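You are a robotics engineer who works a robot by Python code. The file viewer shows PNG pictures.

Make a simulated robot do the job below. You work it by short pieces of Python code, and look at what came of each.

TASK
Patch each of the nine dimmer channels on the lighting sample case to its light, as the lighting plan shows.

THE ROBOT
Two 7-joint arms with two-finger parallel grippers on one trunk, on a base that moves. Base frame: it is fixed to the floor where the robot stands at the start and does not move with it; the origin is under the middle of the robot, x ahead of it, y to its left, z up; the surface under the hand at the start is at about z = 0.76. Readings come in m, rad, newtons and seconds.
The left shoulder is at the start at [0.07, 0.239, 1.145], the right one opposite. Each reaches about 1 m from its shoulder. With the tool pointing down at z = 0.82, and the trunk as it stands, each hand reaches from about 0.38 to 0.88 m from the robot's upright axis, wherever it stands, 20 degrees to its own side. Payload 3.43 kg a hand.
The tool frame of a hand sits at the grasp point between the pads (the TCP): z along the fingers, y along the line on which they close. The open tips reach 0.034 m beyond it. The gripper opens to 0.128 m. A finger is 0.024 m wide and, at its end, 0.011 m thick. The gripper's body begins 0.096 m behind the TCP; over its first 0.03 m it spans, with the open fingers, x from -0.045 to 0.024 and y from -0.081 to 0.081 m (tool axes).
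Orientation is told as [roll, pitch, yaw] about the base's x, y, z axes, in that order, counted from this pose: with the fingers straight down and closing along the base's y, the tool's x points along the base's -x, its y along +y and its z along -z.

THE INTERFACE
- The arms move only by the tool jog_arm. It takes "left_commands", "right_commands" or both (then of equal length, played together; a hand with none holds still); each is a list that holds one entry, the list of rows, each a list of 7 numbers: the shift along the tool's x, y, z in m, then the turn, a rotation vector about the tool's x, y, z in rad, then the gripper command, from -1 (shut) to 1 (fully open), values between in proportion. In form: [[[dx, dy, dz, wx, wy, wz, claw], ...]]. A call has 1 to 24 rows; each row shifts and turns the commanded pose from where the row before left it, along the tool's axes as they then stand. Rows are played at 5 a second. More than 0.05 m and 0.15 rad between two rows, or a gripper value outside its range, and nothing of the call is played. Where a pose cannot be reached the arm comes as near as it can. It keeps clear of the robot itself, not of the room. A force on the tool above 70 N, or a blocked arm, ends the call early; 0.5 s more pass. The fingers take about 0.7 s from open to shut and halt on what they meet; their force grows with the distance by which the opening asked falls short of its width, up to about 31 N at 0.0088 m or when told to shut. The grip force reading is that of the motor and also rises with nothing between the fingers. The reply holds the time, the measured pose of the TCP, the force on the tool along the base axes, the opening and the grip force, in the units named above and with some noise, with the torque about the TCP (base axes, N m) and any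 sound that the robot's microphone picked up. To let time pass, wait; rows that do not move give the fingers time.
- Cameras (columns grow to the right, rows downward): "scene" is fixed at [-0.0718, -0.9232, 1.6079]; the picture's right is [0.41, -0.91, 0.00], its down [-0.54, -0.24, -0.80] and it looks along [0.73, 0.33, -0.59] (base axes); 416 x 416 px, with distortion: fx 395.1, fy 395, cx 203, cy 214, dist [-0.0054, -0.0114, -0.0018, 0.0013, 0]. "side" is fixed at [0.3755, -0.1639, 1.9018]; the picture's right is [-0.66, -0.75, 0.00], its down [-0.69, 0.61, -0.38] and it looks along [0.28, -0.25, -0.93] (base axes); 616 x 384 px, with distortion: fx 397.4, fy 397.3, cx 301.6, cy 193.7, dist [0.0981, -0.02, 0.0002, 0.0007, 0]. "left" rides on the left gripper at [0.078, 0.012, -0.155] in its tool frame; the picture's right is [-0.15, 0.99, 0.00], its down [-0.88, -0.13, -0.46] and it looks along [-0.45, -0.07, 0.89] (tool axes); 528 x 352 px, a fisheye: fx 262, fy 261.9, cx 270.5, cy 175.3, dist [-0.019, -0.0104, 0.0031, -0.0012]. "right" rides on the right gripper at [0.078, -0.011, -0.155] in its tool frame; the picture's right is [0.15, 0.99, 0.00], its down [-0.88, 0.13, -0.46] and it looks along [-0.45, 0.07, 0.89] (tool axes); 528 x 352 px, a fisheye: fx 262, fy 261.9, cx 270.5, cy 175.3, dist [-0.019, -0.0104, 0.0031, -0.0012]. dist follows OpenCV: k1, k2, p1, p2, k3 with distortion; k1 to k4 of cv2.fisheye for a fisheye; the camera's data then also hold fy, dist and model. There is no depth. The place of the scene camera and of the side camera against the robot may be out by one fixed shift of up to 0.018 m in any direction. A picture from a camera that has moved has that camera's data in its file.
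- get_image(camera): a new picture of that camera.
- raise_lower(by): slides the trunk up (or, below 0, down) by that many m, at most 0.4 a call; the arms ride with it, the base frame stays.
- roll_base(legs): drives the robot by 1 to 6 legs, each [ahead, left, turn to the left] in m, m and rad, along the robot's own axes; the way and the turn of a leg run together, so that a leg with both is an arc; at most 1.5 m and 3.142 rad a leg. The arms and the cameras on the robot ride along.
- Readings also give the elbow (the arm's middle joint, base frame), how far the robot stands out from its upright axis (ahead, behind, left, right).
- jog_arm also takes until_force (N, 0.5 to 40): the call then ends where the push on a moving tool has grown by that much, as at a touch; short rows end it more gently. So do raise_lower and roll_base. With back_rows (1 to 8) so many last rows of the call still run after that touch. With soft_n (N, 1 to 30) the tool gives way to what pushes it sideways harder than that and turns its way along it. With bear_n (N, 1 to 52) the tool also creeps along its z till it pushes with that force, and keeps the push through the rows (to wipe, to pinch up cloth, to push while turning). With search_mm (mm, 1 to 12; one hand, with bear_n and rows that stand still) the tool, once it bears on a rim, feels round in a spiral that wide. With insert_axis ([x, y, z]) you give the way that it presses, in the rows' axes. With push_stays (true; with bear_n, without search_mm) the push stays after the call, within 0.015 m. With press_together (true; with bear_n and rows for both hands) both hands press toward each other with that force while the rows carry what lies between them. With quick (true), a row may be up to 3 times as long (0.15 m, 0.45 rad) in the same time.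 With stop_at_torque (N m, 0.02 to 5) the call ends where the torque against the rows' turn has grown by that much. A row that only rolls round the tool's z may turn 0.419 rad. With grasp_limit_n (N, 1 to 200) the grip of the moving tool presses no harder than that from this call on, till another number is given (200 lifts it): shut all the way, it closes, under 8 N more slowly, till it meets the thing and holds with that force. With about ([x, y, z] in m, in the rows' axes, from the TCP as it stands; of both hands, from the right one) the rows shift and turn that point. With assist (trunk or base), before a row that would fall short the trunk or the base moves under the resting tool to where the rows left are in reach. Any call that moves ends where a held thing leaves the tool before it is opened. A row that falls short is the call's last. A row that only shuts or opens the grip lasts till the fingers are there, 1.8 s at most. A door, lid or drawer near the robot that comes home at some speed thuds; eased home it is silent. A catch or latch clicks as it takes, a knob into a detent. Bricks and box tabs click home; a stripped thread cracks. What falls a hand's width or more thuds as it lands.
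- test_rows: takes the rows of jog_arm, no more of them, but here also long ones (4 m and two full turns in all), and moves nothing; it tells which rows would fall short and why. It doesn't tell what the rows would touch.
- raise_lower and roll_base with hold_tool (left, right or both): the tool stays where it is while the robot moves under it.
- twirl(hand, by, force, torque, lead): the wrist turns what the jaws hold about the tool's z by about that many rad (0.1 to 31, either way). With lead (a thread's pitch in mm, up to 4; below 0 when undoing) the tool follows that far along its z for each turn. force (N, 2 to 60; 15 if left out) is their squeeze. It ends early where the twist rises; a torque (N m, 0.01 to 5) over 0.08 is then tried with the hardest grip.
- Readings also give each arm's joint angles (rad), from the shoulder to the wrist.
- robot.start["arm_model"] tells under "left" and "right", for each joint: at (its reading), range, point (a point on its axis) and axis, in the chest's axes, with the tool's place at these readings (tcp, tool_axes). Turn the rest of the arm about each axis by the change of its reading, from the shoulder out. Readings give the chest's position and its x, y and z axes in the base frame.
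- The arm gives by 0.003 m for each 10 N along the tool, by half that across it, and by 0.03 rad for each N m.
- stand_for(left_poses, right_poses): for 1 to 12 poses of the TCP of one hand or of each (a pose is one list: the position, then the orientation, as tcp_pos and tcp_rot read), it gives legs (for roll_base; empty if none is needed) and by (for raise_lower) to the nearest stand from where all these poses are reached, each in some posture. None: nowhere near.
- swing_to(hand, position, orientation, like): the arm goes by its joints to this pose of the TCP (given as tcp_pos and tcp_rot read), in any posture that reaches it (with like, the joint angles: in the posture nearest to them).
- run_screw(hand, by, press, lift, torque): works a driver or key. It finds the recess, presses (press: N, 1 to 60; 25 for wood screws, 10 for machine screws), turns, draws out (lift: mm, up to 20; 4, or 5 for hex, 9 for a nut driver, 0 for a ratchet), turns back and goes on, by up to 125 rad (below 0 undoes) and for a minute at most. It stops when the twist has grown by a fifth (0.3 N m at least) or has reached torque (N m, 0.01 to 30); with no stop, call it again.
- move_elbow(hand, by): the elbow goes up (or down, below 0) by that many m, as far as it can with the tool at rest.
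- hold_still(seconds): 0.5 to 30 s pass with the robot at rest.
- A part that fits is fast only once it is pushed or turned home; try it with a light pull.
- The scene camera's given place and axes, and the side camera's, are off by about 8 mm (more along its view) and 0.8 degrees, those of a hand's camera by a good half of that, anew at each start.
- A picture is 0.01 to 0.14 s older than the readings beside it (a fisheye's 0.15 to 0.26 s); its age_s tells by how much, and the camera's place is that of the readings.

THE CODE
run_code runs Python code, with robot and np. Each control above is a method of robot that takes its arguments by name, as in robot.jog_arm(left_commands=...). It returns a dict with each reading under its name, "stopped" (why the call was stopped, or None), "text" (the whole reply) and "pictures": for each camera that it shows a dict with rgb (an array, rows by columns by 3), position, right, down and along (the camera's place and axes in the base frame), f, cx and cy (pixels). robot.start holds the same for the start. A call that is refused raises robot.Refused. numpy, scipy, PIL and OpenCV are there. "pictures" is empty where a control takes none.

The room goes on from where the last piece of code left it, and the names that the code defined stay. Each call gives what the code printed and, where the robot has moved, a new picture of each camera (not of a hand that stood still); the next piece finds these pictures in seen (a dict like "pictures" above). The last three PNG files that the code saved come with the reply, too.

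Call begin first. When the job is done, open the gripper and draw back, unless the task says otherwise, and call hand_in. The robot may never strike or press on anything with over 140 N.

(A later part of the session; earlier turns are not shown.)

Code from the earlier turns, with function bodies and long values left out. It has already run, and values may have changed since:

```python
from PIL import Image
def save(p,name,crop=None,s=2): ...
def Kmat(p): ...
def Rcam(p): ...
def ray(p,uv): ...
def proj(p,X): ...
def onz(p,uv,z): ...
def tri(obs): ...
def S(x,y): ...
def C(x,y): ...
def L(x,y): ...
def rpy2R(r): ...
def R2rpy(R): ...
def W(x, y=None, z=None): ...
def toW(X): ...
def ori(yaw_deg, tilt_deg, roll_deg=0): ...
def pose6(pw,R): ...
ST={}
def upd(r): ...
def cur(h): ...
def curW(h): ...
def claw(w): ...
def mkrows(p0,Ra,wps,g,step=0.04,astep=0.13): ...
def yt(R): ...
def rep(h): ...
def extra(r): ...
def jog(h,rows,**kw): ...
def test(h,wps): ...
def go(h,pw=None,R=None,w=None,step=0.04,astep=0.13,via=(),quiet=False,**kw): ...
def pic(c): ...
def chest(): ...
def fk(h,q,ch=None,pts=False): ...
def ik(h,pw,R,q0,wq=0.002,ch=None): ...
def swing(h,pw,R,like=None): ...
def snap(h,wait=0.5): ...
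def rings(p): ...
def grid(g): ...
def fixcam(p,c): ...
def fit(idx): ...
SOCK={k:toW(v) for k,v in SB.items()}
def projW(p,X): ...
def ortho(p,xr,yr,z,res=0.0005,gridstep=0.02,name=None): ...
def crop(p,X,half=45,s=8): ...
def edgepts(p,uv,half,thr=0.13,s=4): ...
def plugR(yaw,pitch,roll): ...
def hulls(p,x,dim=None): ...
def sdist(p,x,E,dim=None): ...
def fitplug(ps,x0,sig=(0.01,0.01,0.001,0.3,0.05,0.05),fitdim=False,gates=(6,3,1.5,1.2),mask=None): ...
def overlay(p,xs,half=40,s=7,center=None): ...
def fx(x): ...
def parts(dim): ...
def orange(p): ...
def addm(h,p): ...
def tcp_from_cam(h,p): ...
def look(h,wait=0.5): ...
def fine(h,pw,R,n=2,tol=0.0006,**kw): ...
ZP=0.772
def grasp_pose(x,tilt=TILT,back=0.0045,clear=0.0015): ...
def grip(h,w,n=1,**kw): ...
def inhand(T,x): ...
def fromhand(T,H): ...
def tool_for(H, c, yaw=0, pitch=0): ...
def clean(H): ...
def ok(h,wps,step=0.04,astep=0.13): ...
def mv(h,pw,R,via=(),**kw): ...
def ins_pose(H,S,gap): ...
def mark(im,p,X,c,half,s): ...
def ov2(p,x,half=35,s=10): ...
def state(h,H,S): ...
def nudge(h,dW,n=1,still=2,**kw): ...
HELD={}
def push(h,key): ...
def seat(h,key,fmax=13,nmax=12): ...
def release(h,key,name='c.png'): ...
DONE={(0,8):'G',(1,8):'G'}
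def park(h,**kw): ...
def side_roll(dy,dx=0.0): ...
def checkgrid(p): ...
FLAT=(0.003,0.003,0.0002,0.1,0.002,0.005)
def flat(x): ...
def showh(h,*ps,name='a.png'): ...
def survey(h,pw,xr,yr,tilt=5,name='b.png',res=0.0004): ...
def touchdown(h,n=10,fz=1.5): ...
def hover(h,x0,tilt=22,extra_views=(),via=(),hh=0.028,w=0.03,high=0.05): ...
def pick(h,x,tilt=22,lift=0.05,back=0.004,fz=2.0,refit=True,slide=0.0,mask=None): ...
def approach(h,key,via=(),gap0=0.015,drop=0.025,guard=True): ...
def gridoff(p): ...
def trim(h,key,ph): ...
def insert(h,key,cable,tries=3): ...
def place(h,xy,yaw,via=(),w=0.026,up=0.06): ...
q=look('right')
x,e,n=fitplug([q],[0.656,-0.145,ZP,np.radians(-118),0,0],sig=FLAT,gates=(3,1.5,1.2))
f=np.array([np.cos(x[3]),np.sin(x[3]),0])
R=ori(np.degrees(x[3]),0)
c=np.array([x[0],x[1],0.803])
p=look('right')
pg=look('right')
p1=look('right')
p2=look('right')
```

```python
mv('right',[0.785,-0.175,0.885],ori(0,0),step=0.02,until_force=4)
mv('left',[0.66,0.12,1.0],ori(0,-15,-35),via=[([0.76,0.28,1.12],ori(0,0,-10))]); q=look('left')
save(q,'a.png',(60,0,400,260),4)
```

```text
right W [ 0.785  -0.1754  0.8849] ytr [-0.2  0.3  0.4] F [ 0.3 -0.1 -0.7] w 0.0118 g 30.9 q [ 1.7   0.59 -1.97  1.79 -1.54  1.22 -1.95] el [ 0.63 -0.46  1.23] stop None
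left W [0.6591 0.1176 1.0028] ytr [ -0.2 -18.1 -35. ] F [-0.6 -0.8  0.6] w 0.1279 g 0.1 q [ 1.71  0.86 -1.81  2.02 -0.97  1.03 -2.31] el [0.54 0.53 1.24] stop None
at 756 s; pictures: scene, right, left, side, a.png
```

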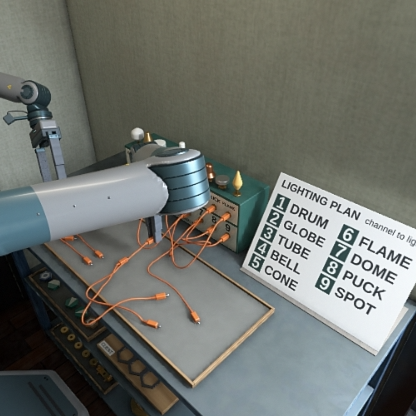

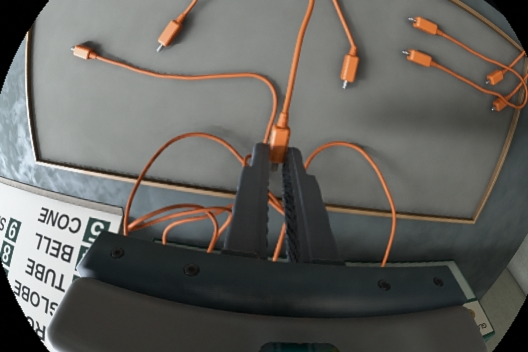

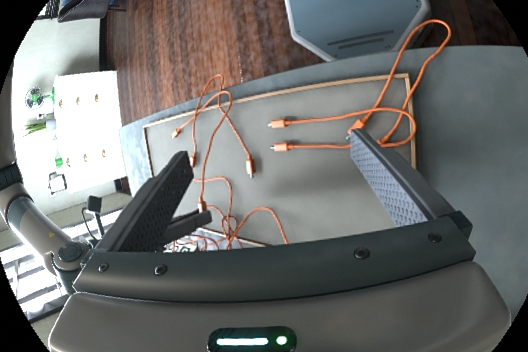

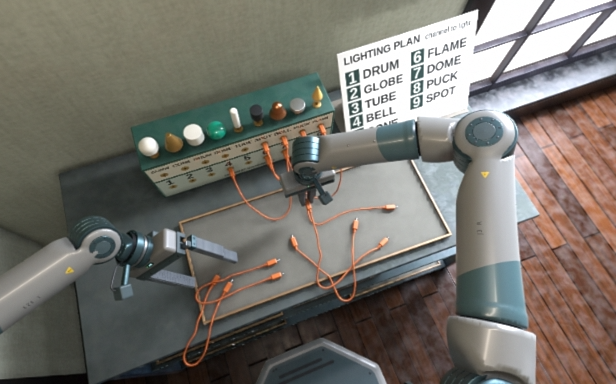

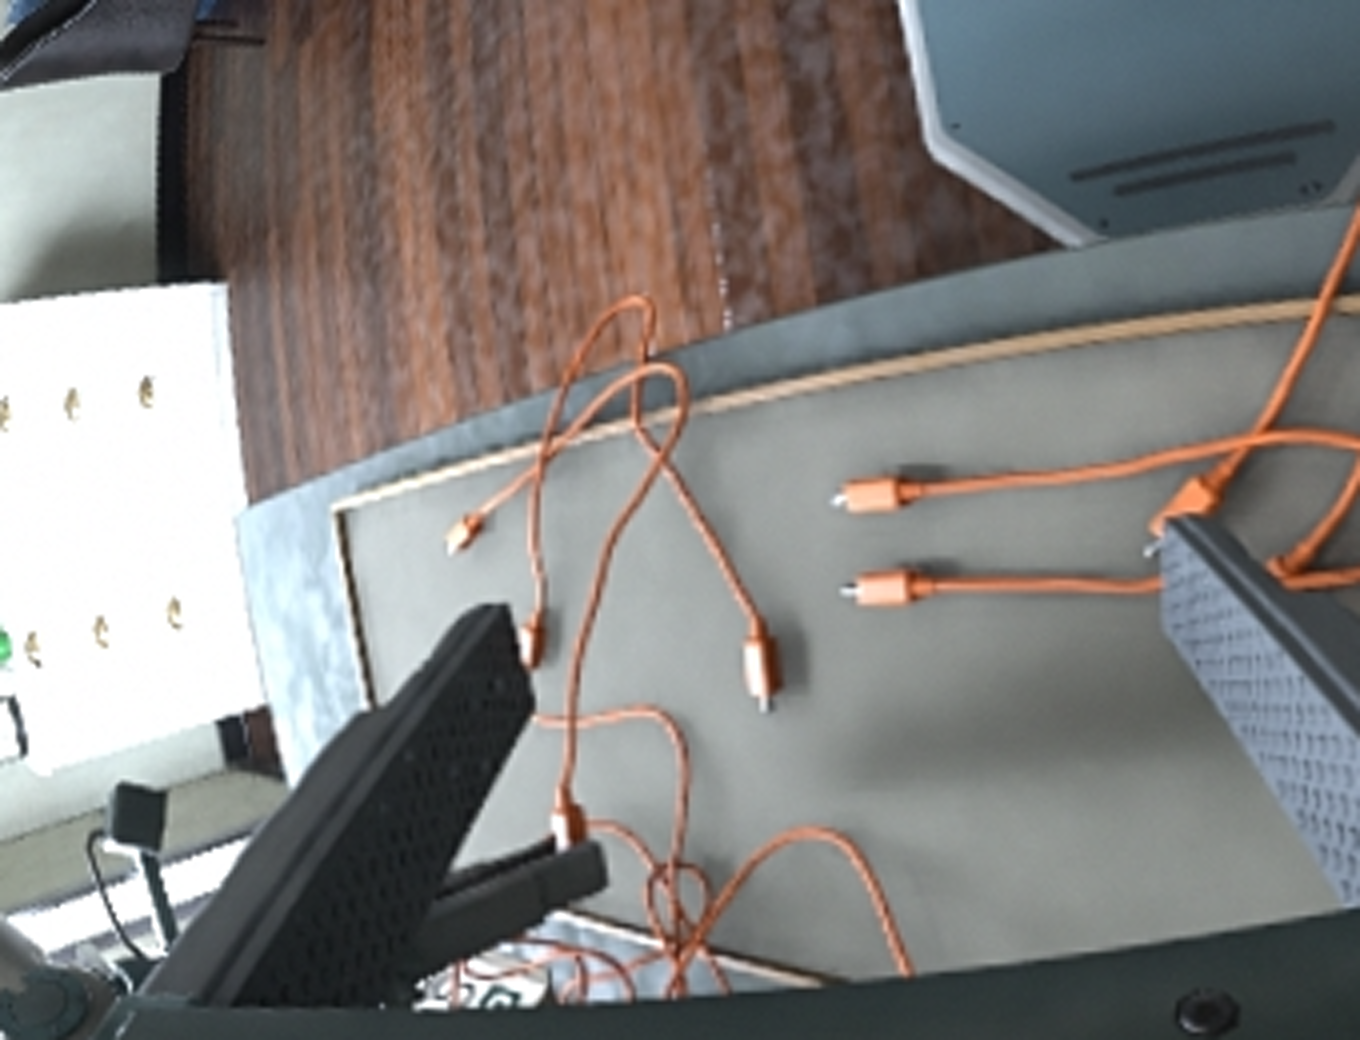

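```python
def parkL(): 
    b=toW([*ST['robot x, y, heading'][:2],0]); return mv('left',[0.86,b[1]+0.37,1.16],ori(0,10),via=[([0.76,b[1]+0.30,1.12],ori(0,0,-10))])
parkL()
mv('right',[0.792,-0.155,0.812],ori(10,0),via=[([0.792,-0.16,0.85],ori(10,0))],step=0.01,until_force=3)
touchdown('right',10,1.2); grip('right',0.02)
go('right',curW('right')+[0,0,0.08],step=0.015)
mv('right',[0.66,-0.22,0.92],ori(-20,-5),w=0.11); q=look('right')
ortho(q,(0.48,0.84),(-0.42,-0.02),ZP,0.0003,0.02,'a.png');
```

```text
left W [0.8592 0.3571 1.1572] ytr [ 0.1  9.9 -0. ] F [-0.4  0.5 -0.2] w 0.1279 g 0.0 q [ 2.08  0.83 -1.89  1.49 -1.34  1.52 -2.53] el [0.52 0.52 1.35] stop None
right W [ 0.7912 -0.1569  0.8116] ytr [10.  -0.3 -0.2] F [-0.7  0.5 -0.3] w 0.0118 g 31.0 q [ 1.56  0.51 -2.    1.68 -1.63  1.14 -2.12] el [ 0.64 -0.43  1.19] stop None
right W [ 0.7902 -0.1573  0.8024] ytr [10.  -0.2 -0.2] F [-0.7 -1.1  2. ] w 0.0118 g 31.0 q [ 1.54  0.5  -2.    1.67 -1.64  1.13 -2.11] el [ 0.65 -0.43  1.19] stop None
right W [ 0.7904 -0.1575  0.8817] ytr [10.  -0.3 -0.2] F [ 0.1 -0.4 -0.3] w 0.0199 g 0.0 q [ 1.66  0.54 -1.96  1.74 -1.55  1.22 -2.12] el [ 0.64 -0.44  1.24] stop None
right W [ 0.6616 -0.2193  0.9188] ytr [-19.8  -5.   -0.1] F [-0.  -0.5  0.4] w 0.1101 g 0.1 q [ 1.77  0.8  -1.98  2.16 -1.52  1.26 -1.46] el [ 0.58 -0.53  1.25] stop None
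at 773 s; pictures: scene, right, left, side, a.png
```

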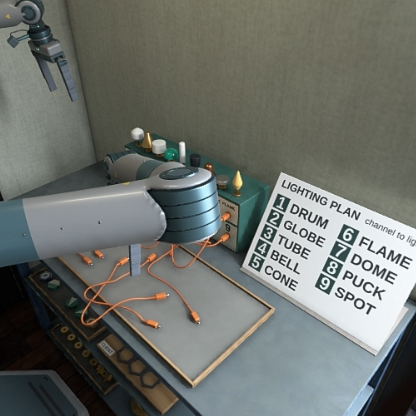

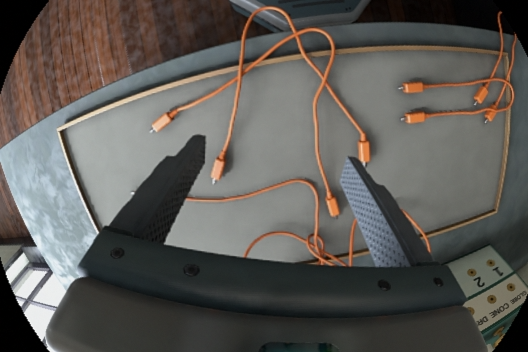

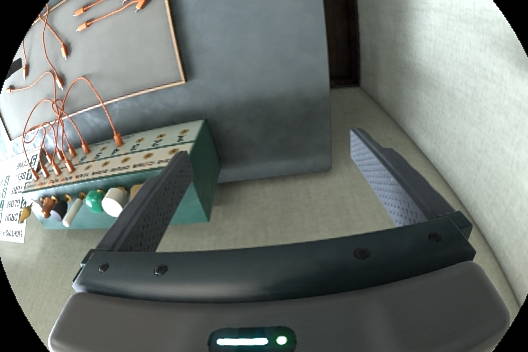

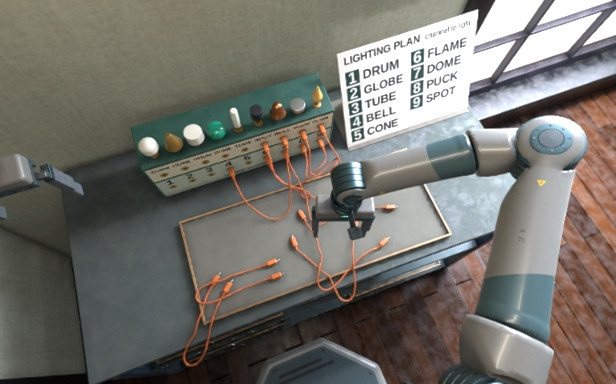

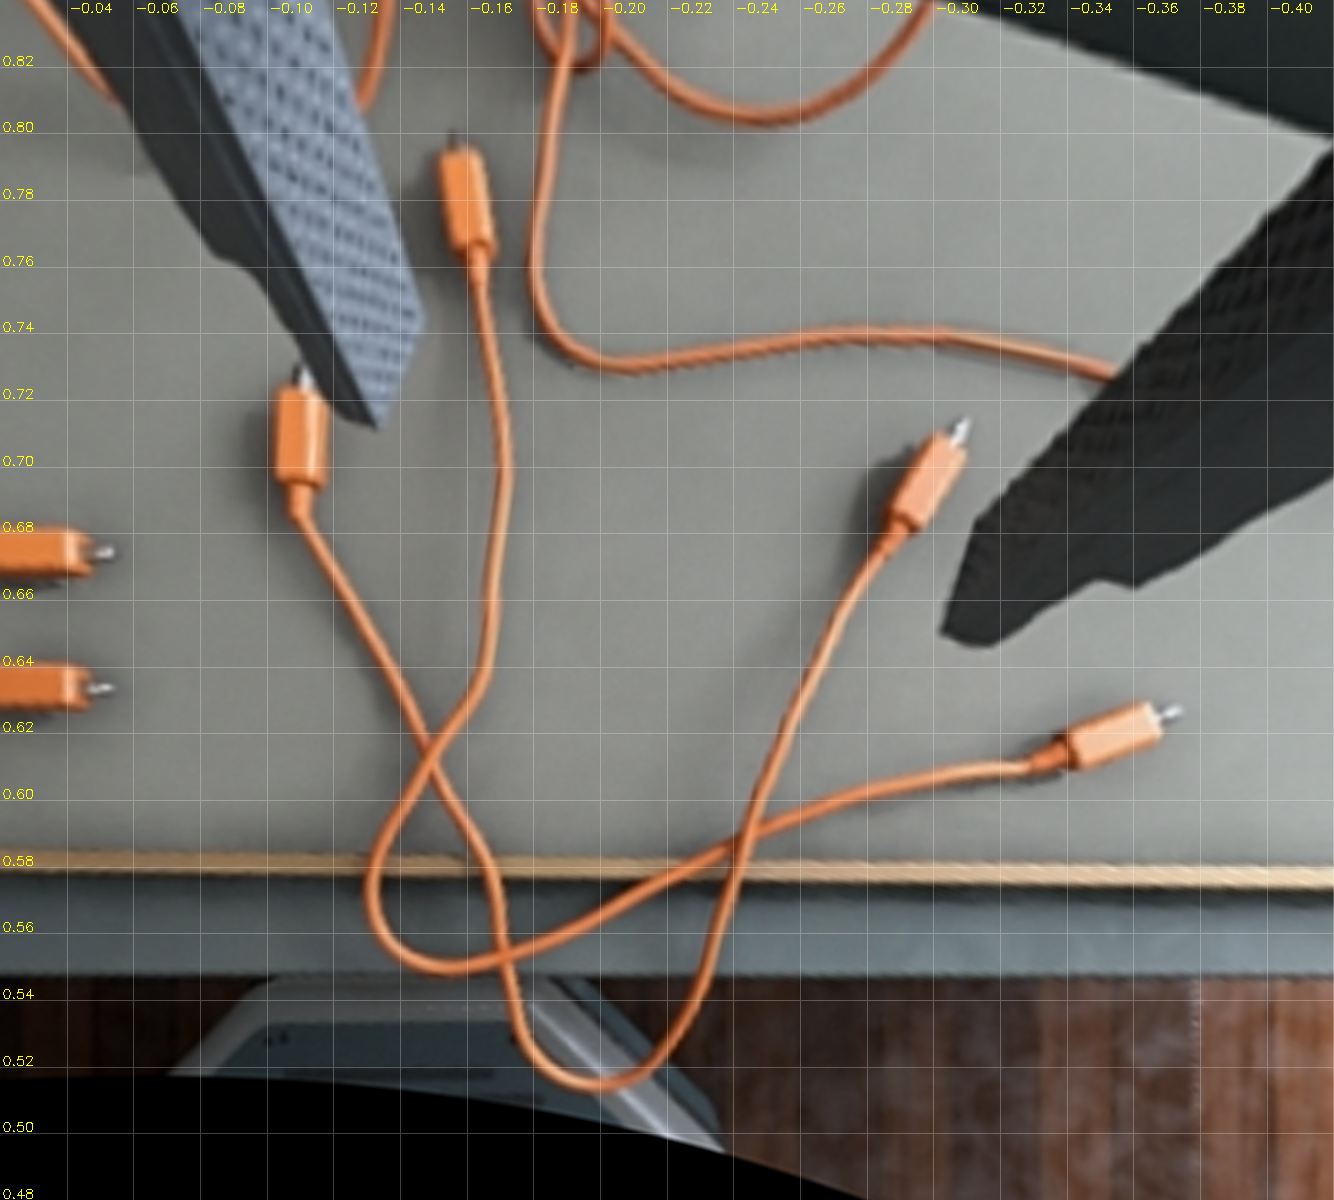

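```python
x=hover('right',[0.696,-0.298,-32],extra_views=[q])
H=pick('right',x)
wps=[tool_for(H,[0.65,-0.25,0.89],-70),tool_for(H,[0.60,-0.15,0.90],-80),tool_for(H,[0.61,0.02,0.90],-50)]
mv('right',*wps[-1],via=wps[:-1],step=0.025,astep=0.1,until_force=4.5)
s=pic('side'); save(s,'a.png',(220,170,420,330),6)
```

```text
right W [ 0.6805 -0.29    0.8318] ytr [-32.  22.  -0.] F [-0.1 -0.3  1. ] w 0.0302 g 0.1 q [ 1.62  0.83 -2.16  2.31 -2.27  1.37 -0.91] el [ 0.57 -0.54  1.2 ] stop None
rear view [ 0.6946 -0.2961  0.772 ] ypr [-31.3   0.   -0. ] 0.41 [117]
all views [ 0.6942 -0.2961  0.7723] ypr [-31.7   0.4  -4.8] 0.39 [134, 116]
right W [ 0.6834 -0.2898  0.8019] ytr [-31.4  21.9  -0.1] F [-0.3  0.4  2.6] w 0.0302 g 0.0 q [ 1.58  0.8  -2.2   2.26 -2.33  1.32 -0.9 ] el [ 0.58 -0.54  1.19] stop None
  steps 2 z over nominal mm -0.1
  low view [ 0.6943 -0.2962  0.7719] ypr [-31.6  -0.   -0. ] 0.44 [146]
  in hand [-0.0006  0.0002  0.0326]
right W [ 0.6837 -0.2902  0.8021] ytr [-31.3  21.8   0.1] F [-2.  -0.2  2.7] w 0.0117 g 31.1 q [ 1.58  0.81 -2.2   2.26 -2.34  1.32 -0.9 ] el [ 0.58 -0.54  1.19] stop None
right W [ 0.6816 -0.2891  0.8509] ytr [-31.2  22.3   0. ] F [ 0.4 -0.1  0.1] w 0.0117 g 30.9 q [ 1.67  0.83 -2.16  2.33 -2.24  1.38 -0.93] el [ 0.57 -0.55  1.22] stop None
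right W [0.6039 0.0311 0.9323] ytr [-50.4  22.1  -0.2] F [-0.3 -0.2 -0.5] w 0.0116 g 31.5 q [ 1.67 -0.04 -1.81  2.06 -1.66  1.69 -0.15] el [ 0.68 -0.2   1.24] stop None
at 799 s; pictures: scene, right, side, b.png, a.png
```

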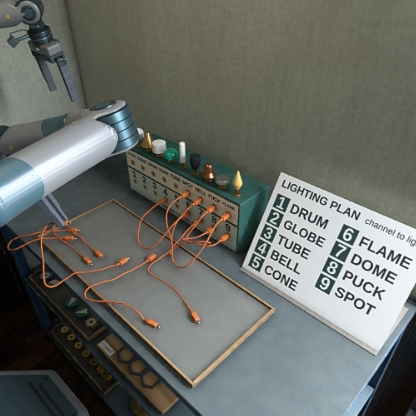

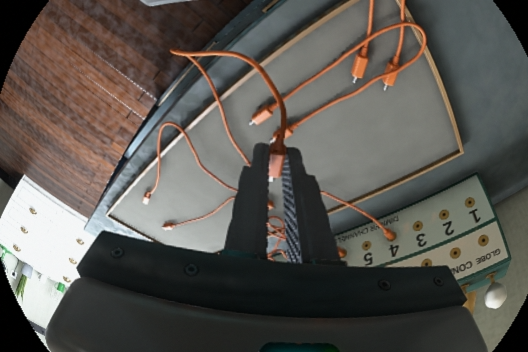

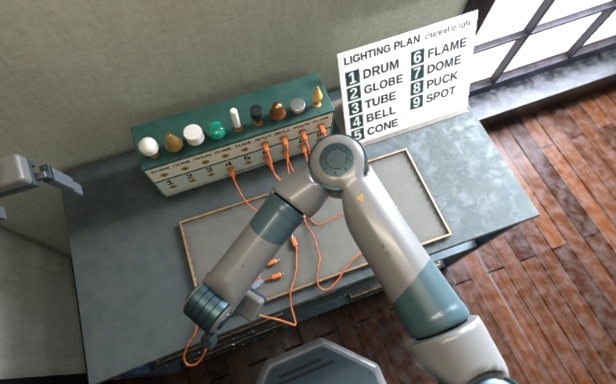

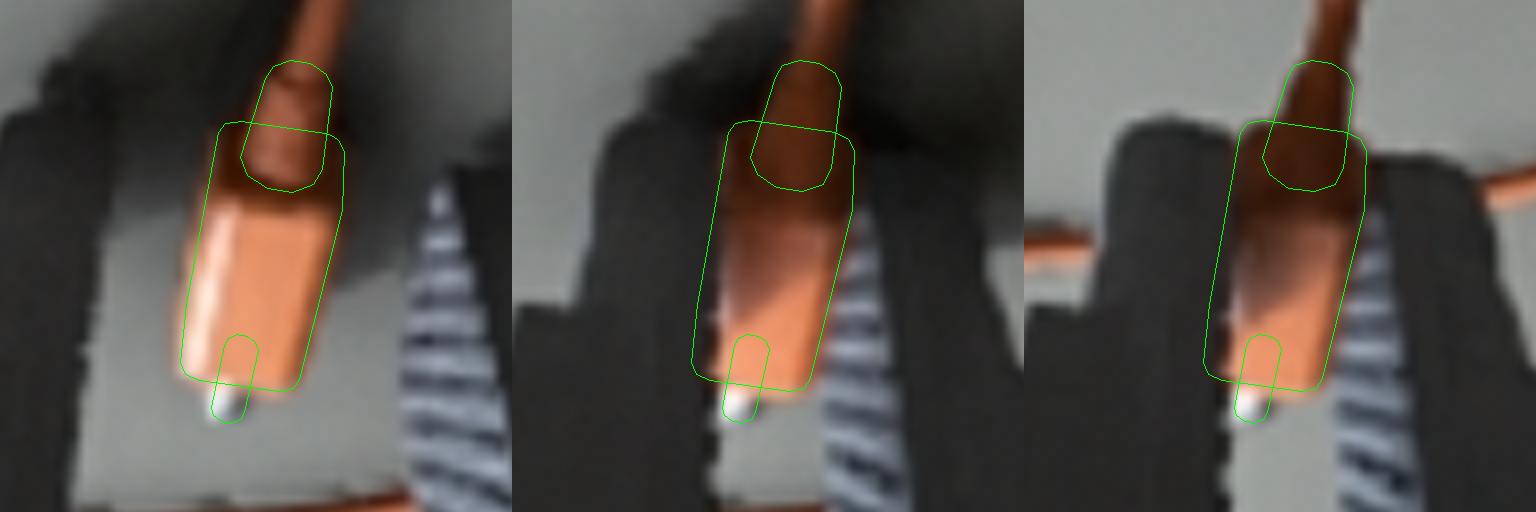

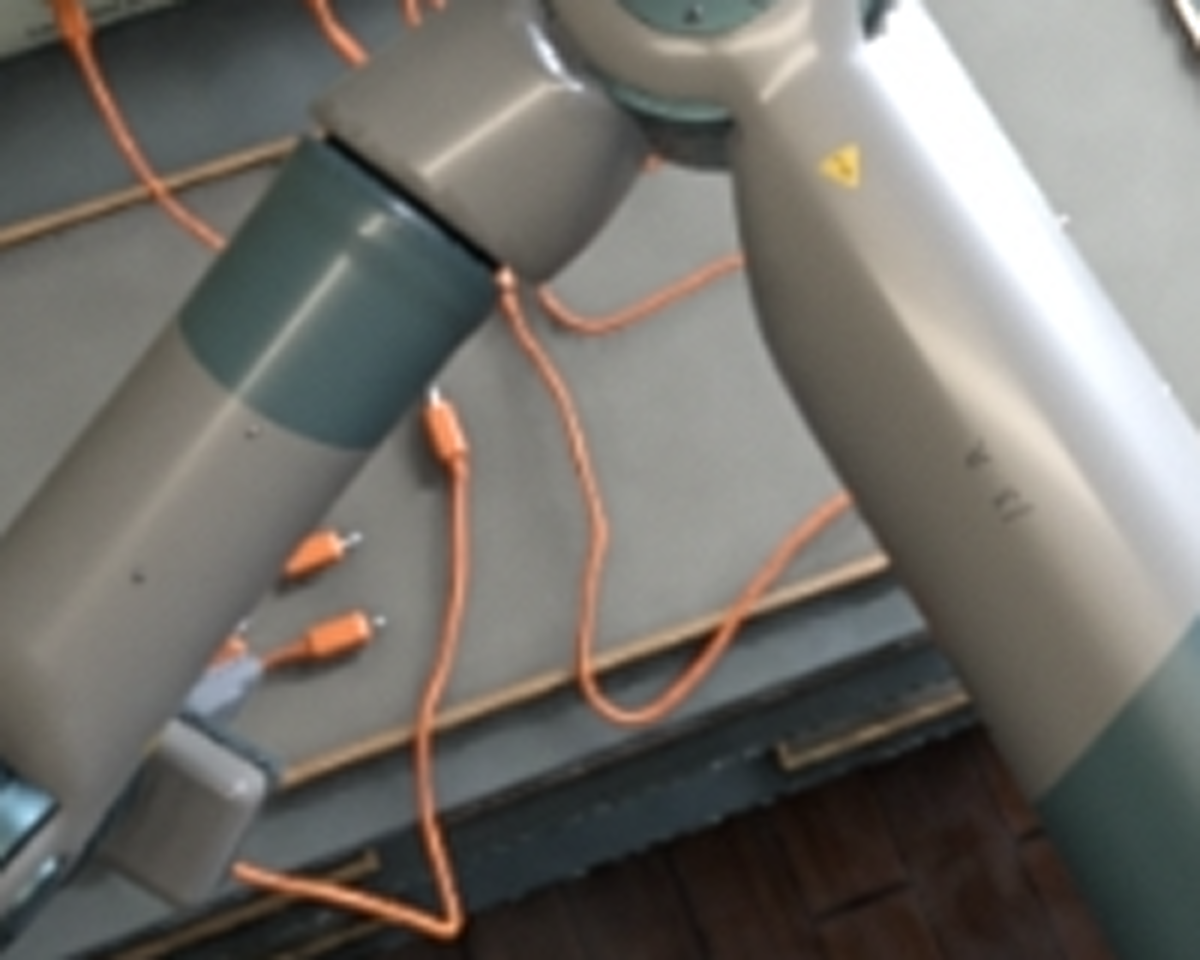

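```python
ph=approach('right',(0,3),via=[tool_for(H,[0.74,0.04,0.91],-15),tool_for(H,[0.90,0.054,0.88],0)]); showh('right',ph)
```

```text
right W [0.9354 0.0519 0.8433] ytr [ 0.1 21.8 -0.2] F [-0.5 -0.3 -0.3] w 0.0116 g 30.6 q [ 1.51  0.03 -1.9   1.17 -1.89  1.12 -1.84] el [ 0.68 -0.23  1.17] stop None
grid check n 3 dy,dz mm [-1.5 -0.2]
   tip-socket mm [-3.7 -1.8 -1.4]
at 817 s; pictures: scene, right, side, a.png
```

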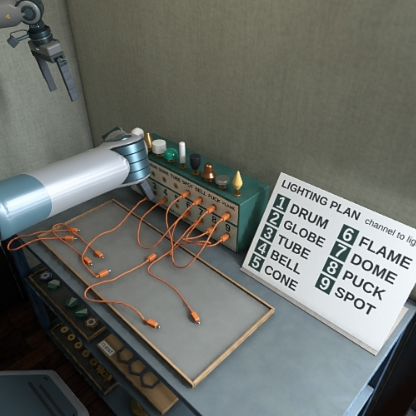

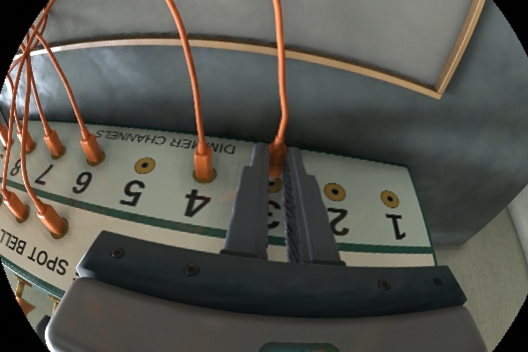

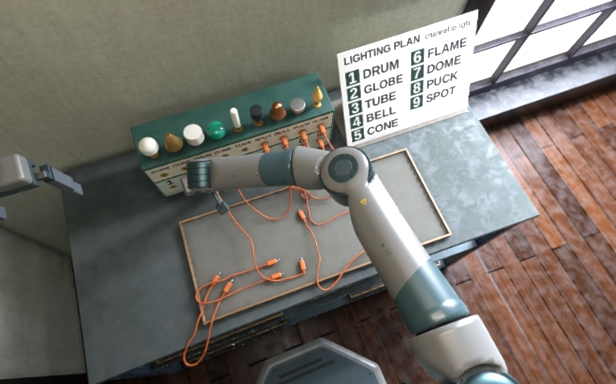

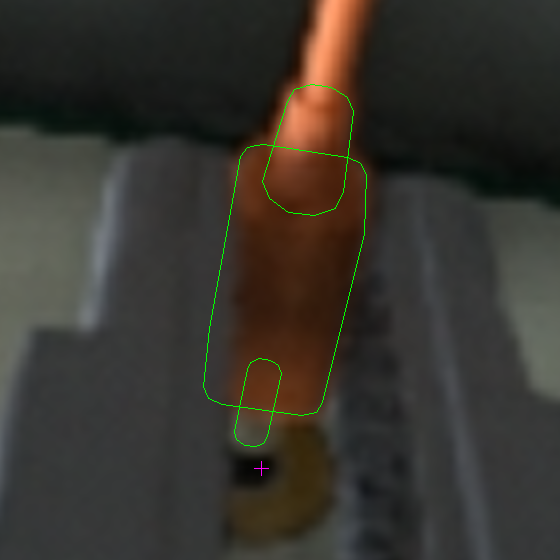

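```python
nudge('right',[0,0.0003,0.0003],still=0)
if insert('right',(0,3),'C'):
    q=survey('right',[0.69,-0.10,0.95],(0.52,0.95),(-0.42,0.20))
```

```text
>> stopped in row 5 (right hand): the force on the tool changed by as much as was asked; the commanded pose now lies on the row's line, as far along as the tool got
   tip-socket mm [ 0.2 -0.3  0.8] F [-0.4 -0.5  0.4] Tq [0.03 0.   0.  ] w 0.0116
   at the mouth; F [-0.0449 -0.445  -0.6   ]
ON THE RIM?
at 821 s; pictures: scene, right, side, a.png
```

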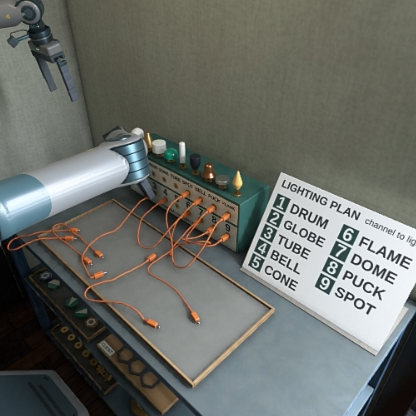

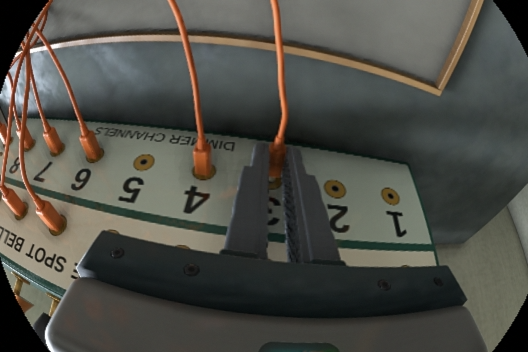

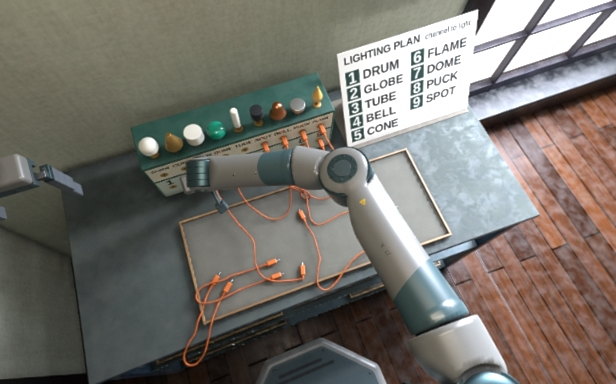

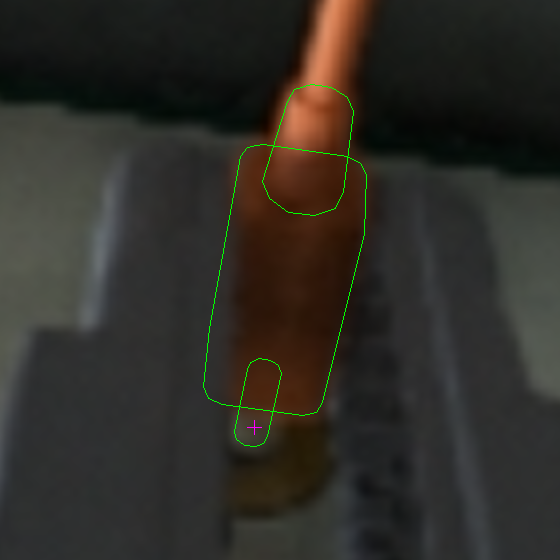

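```python
for i in range(3):
    nudge('right',[0.001,0,0],still=3); p,xh,d=state('right',H,SOCK[(0,3)]); F=toW(ST['right_contact_force'])
    if np.linalg.norm(F)>5: break
```

```text
tip-socket mm [ 0.5 -1.4  0.1] F [ 0.3 -3.8 -2.2] Tq [-0.08  0.1  -0.07] w 0.0116
   tip-socket mm [ 1.9 -0.5 -1. ] F [-3.4 -3.8 -1.4] Tq [-0.1   0.1  -0.11] w 0.0116
at 824 s; pictures: scene, side
```

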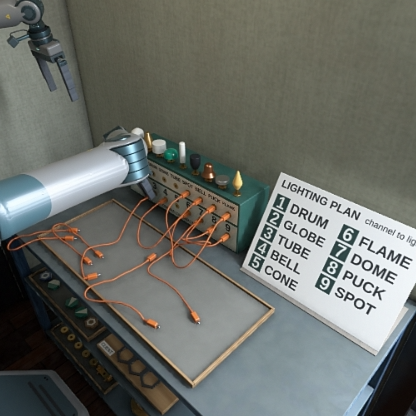

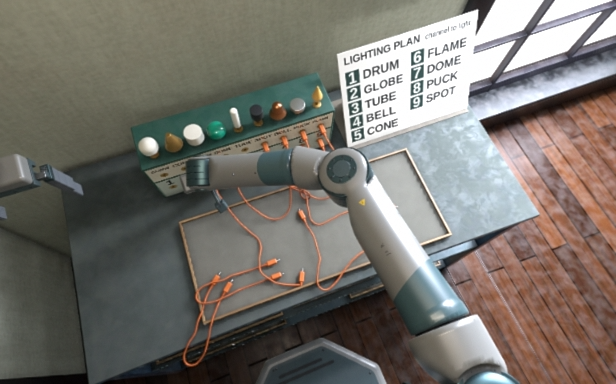

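```python
def finish(h,key,cable):
    sn,p,xh,d=seat(h,key)
    if not sn: showh(h,p); print('NO SNAP'); return False
    release(h,key); DONE[key]=cable; return True
def insert(h,key,cable):
    p,xh,d=push(h,key)
    for t in range(7):
        F=toW(ST[h+'_contact_force']); lat=np.linalg.norm(F[1:])
        if d[0]>=0.002 and lat<3: break
        if -F[0]>6.5 and d[0]<0.002: showh(h,p); print('ON THE RIM'); nudge(h,[-0.004,0,0]); return False
        nudge(h,np.array([0.001 if lat<3 else 0,0,0])+np.clip(F*[0,0.00018,0.00018],-0.0008,0.0008),still=3); p,xh,d=state(h,HELD[h],SOCK[key])
    return finish(h,key,cable)
nudge('right',[0,-0.0007,-0.0003],still=0)
if finish('right',(0,3),'C'):
    q=survey('right',[0.69,-0.10,0.95],(0.52,0.95),(-0.42,0.20))
```

```text
tip-socket mm [ 2.6 -0.4 -1.7] F [-2.7 -2.3 -1.6] Tq [-0.12  0.17 -0.08] w 0.0116
   tip-socket mm [ 3.2 -0.4 -1.8] F [-5.3 -0.9  0. ] Tq [-0.02  0.11 -0.07] w 0.0116
   tip-socket mm [ 3.  -1.4 -1. ] F [-5.5 -2.9  0.9] Tq [-0.08  0.14 -0.1 ] w 0.0116
   tip-socket mm [ 3.8 -1.2 -1.5] F [-7.3 -1.2 -0.1] Tq [-0.04  0.19 -0.03] w 0.0116
   tip-socket mm [ 5.5 -0.7 -1.1] F [-9.6 -3.3 -1. ] Tq [-0.06  0.31 -0.08] w 0.0116
   tip-socket mm [ 4.7 -0.4 -1.6] F [-8.4 -0.3 -1. ] Tq [-0.01  0.25 -0.02] w 0.0116
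  >> heard: snap
   tip-socket mm [ 8.9 -1.3 -1.8] F [-9.8 -1.9  0.7] Tq [-0.01  0.26 -0.05] w 0.0116
   tip-socket mm [ 8.8 -0.7 -0.8] F [-12.1  -0.1   2.1] Tq [-0.03  0.3  -0.06] w 0.0116
   tip-socket mm [ 8.6 -2.3 -0.4] F [-14.2  -2.2   1.9] Tq [-0.06  0.41 -0.11] w 0.0116
  seated plug [-1.2 -1.1  0. ] [-0.   6.  -3.5] 0.37
right W [ 0.6904 -0.0993  0.9511] ytr [0.1 5.4 0. ] F [ 0.3  0.  -1. ] w 0.1274 g 0.2 q [ 1.71  0.52 -1.81  2.13 -1.66  1.36 -1.51] el [ 0.64 -0.43  1.26] stop None
at 842 s; pictures: scene, right, side, c.png, b.png
```

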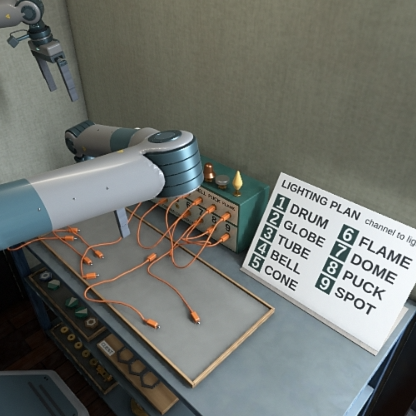

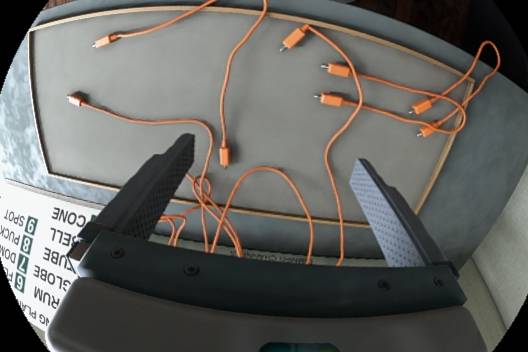

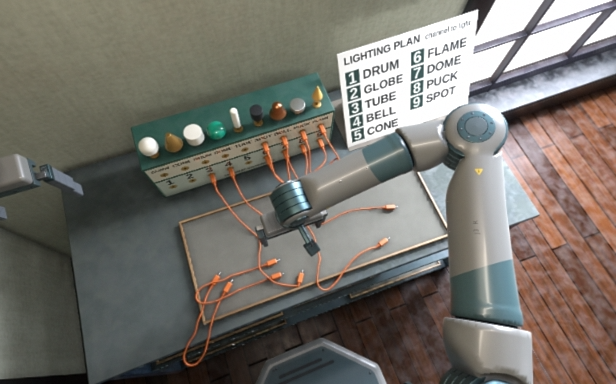

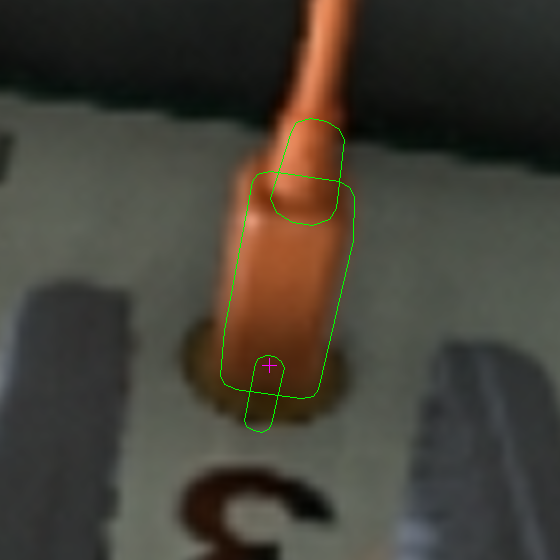

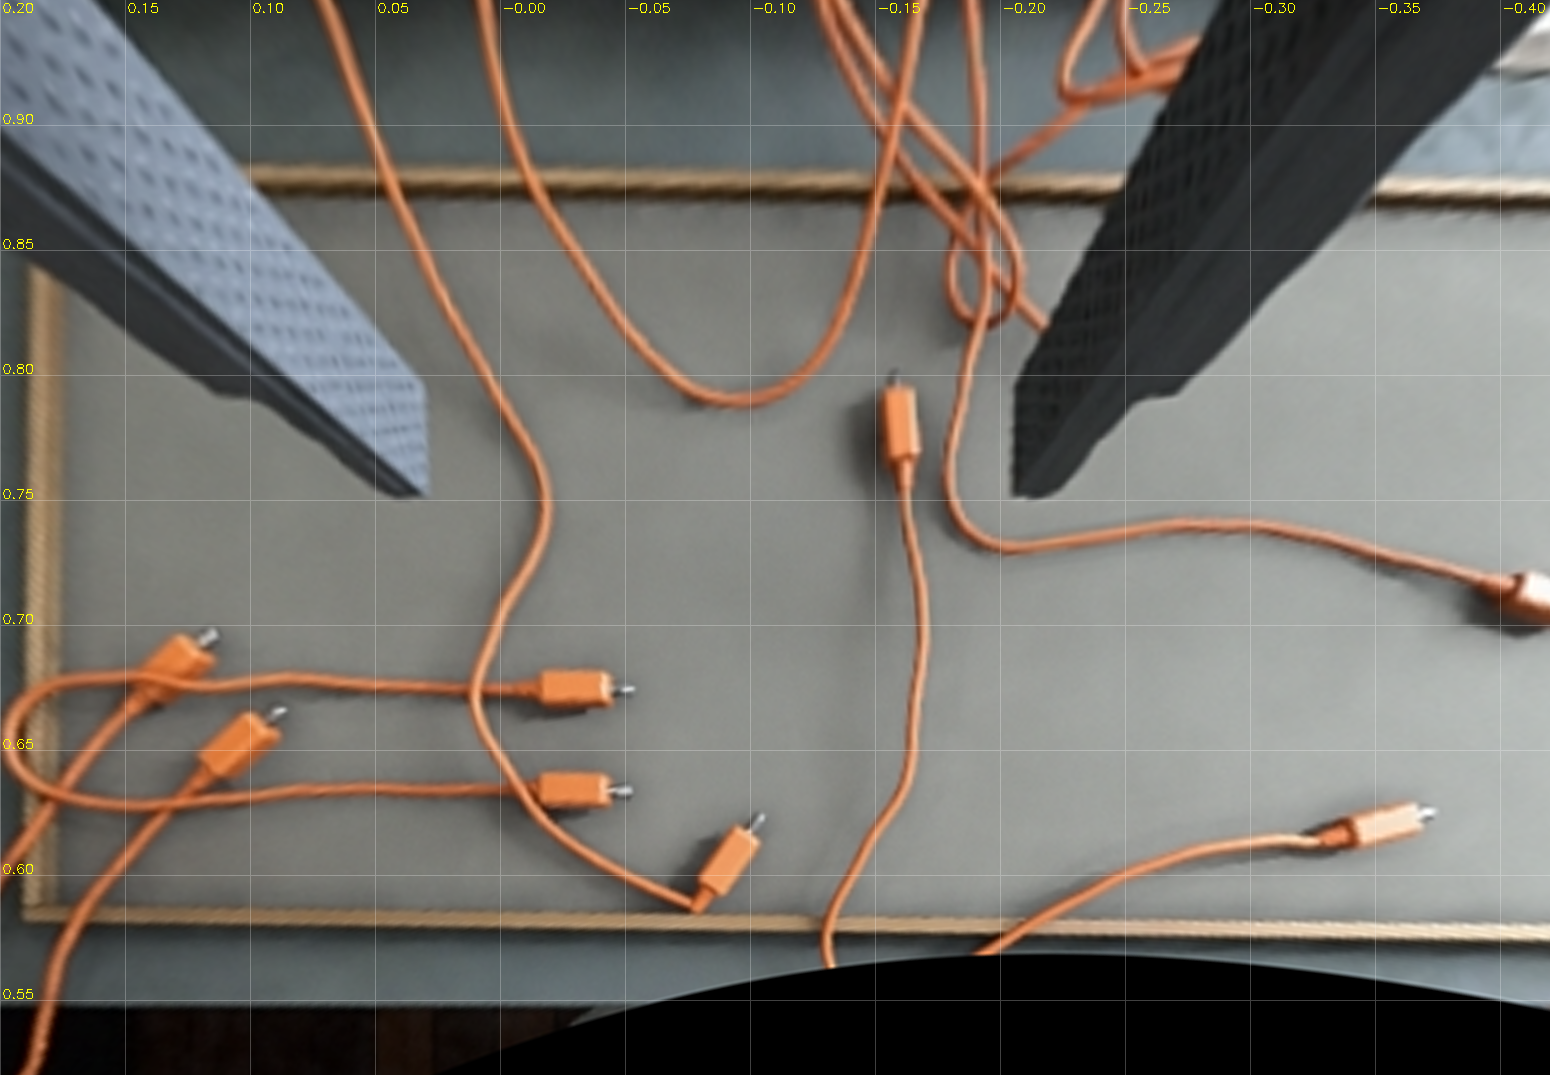

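```python
x=hover('right',[0.781,-0.160,6],extra_views=[q],w=0.021)
```

```text
right W [ 0.7665 -0.1622  0.8279] ytr [ 5.9 21.8  0.3] F [ 0.3  0.2 -0.1] w 0.0213 g 0.0 q [ 1.51  0.64 -1.97  2.06 -2.24  1.16 -1.6 ] el [ 0.62 -0.48  1.18] stop None
rear view [ 0.778  -0.1588  0.7721] ypr [ 4.3  0.  -0.2] 0.61 [177]
all views [ 0.7768 -0.1589  0.7735] ypr [  4.8   2.8 -11.9] 0.38 [181, 115]
at 845 s; pictures: scene, right, side, a.png
```

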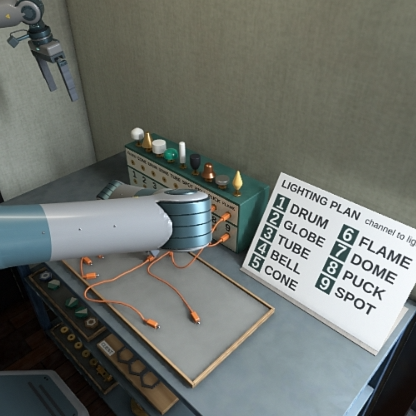

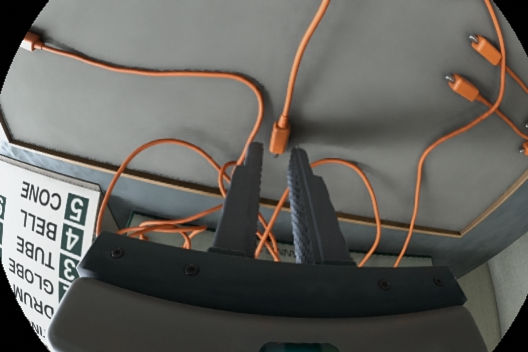

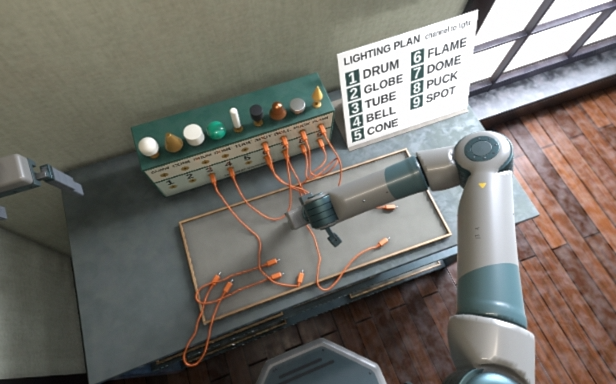

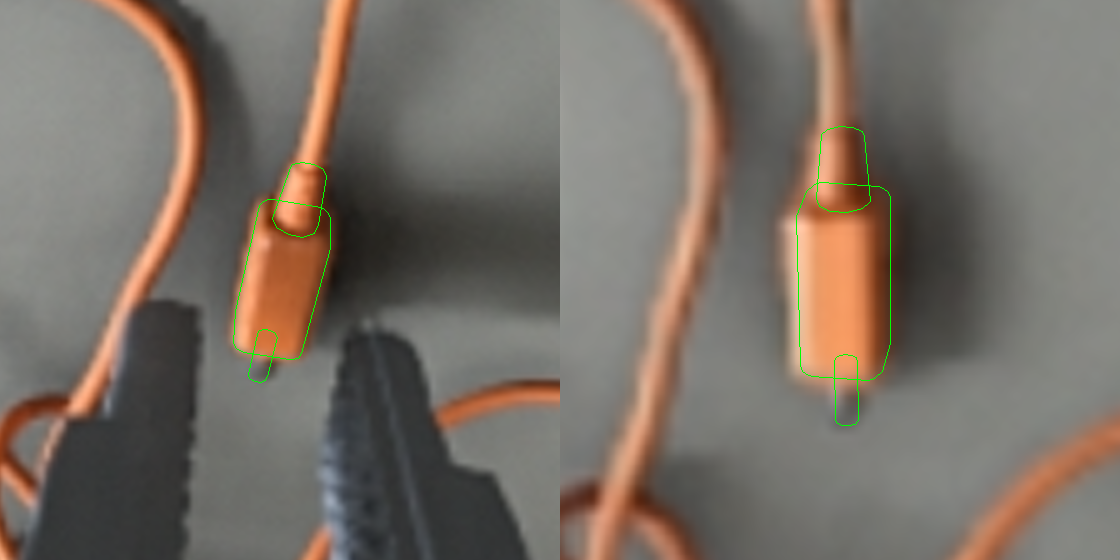

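```python
def pick(h,x,tilt=22,lift=0.05,back=0.005,fz=2.0,refit=True,slide=0.0,mask=None,off=(0,0,0)):
    x=flat(x); x1=x; off=np.array(off,float)
    pw,R=grasp_pose(x,tilt,back=back,clear=0.0)
    go(h,pw+off+[0,0,0.014],R,step=0.01,quiet=True); p=look(h)
    if refit: x1,e,n=fitplug([p],x,sig=FLAT,gates=(3,1.5,1.2),mask=mask)
    pw,R=grasp_pose(flat(x1),tilt,back=back,clear=0.0)
    go(h,pw+off+[0,0,0.003],R,step=0.003,until_force=5,quiet=True)
    for i in range(9):
        nudge(h,[0,0,-0.0008],still=2)
        if ST[h+'_contact_force'][2]>fz: break
    p=look(h); rep(h); dz=(curW(h)[2]-pw[2])*1000; print('  steps',i+1,'z over nominal mm',round(dz,1))
    x1=flat(x1); x1[2]+=np.clip(dz/1000,-0.003,0.003)
    if refit: x1,e,n=fitplug([p],x1,sig=FLAT,gates=(3,1.5,1.2),mask=mask); print('  low view',fx(x1),round(e,2),n)
    H=inhand(p['T'],np.r_[x1[:4],0,0]); print('  in hand',H[0])
    Image.fromarray(overlay(p,x1,50,8)).save('b.png')
    assert dz<3.0,'fingers stand on something'
    grip(h,0); pg=look(h); rep(h)
    assert 0.0105<ST[h+'_gripper_width']<0.0135,'odd width'
    c=curW(h); f=np.array([np.cos(x[3]),np.sin(x[3]),0]); via=[]
    if slide: via=[(c+[0,0,0.003],R),(c+[0,0,0.003]-f*slide,R)]
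    go(h,c-f*slide+[0,0,lift],R,via=via,step=0.012,quiet=True); ph=look(h); rep(h)
    H=clean(H); HELD[h]=H
    Image.fromarray(np.hstack([overlay(p,x1,32,8),overlay(pg,fromhand(pg['T'],H),32,8),overlay(ph,fromhand(ph['T'],H),32,8)])).save('b.png')
    return H
grip('right',0.026); grip('right',0.019)
H=pick('right',x,off=(0,0.0015,0))
ph=approach('right',(0,5),via=[tool_for(H,[0.76,-0.14,0.90],0),tool_for(H,[0.84,-0.06,0.93],0),tool_for(H,[0.925,-0.06,0.90],0)]); showh('right',ph)
```

```text
right W [ 0.7619 -0.1588  0.8065] ytr [ 4.6 22.2  0.1] F [-0.2  0.7  1.9] w 0.0189 g 0.0 q [ 1.47  0.63 -1.98  2.05 -2.3   1.18 -1.55] el [ 0.62 -0.47  1.16] stop None
  steps 1 z over nominal mm 4.5
  low view [ 0.7759 -0.1589  0.775 ] ypr [5.4 0.  0. ] 0.42 [178]
  in hand [-0.001  -0.0012  0.0345]
Traceback (most recent call last):
  File "code83", line 27, in <module>
    H=pick('right',x,off=(0,0.0015,0))
  File "code83", line 17, in pick
    assert dz<3.0,'fingers stand on something'
           ^^^^^^
AssertionError: fingers stand on something
at 850 s; pictures: scene, right, side, b.png
```

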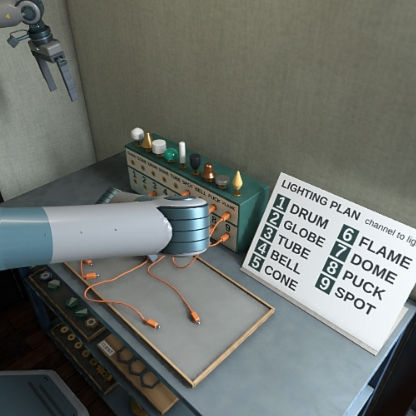

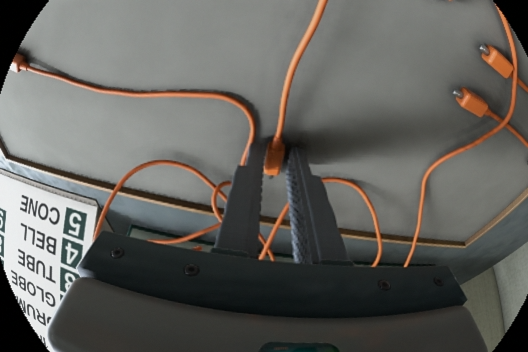

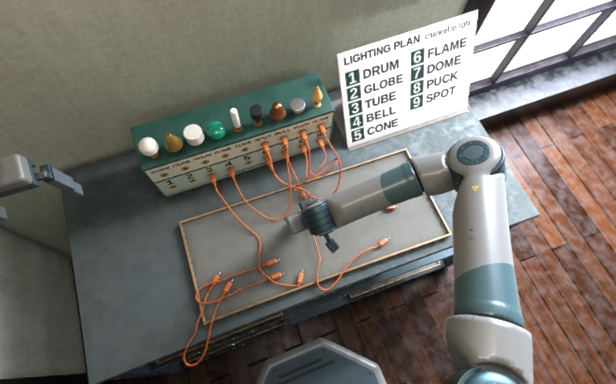

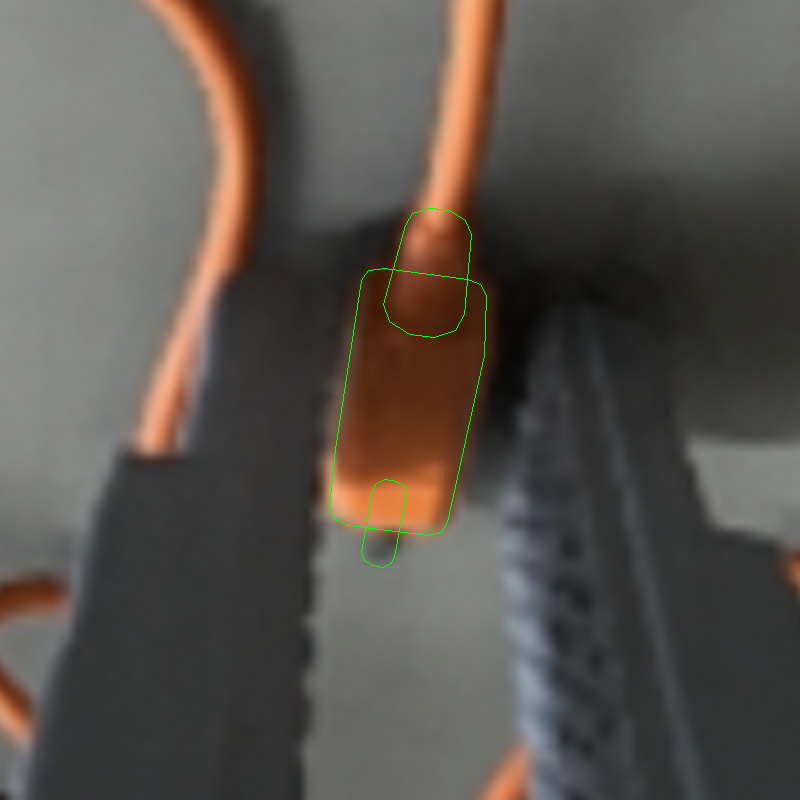

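```python
nudge('right',[0,0,0.001]); grip('right',0); rep('right')
nudge('right',[0,0,0.002]); nudge('right',[-0.02,0.018,0],n=6); nudge('right',[0,0,-0.003],n=2)
grip('right',0.028); go('right',curW('right')+[0,0,0.025],step=0.01)
x=hover('right',[0.757,-0.141,5],w=0.028,high=0.0)
```

```text
right W [ 0.762  -0.1574  0.8068] ytr [ 4.6 22.1  0. ] F [0.4 0.6 0.8] w 0.0122 g 30.8 q [ 1.47  0.63 -1.98  2.05 -2.3   1.18 -1.55] el [ 0.62 -0.48  1.16] stop None
right W [ 0.7416 -0.141   0.8292] ytr [ 4.6 22.1  0. ] F [ 0.6 -0.3  0.2] w 0.028 g 0.0 q [ 1.49  0.6  -1.95  2.12 -2.28  1.25 -1.49] el [ 0.62 -0.47  1.17] stop None
right W [ 0.7423 -0.1421  0.8339] ytr [ 4.6 22.2 -0. ] F [-0.5 -0.4 -0.4] w 0.028 g 0.0 q [ 1.49  0.61 -1.95  2.13 -2.27  1.25 -1.5 ] el [ 0.62 -0.47  1.17] stop None
rear view [ 0.7596 -0.138   0.772 ] ypr [ 5.6  0.  -0.2] 0.49 [168]
at 858 s; pictures: scene, right, side, a.png
```

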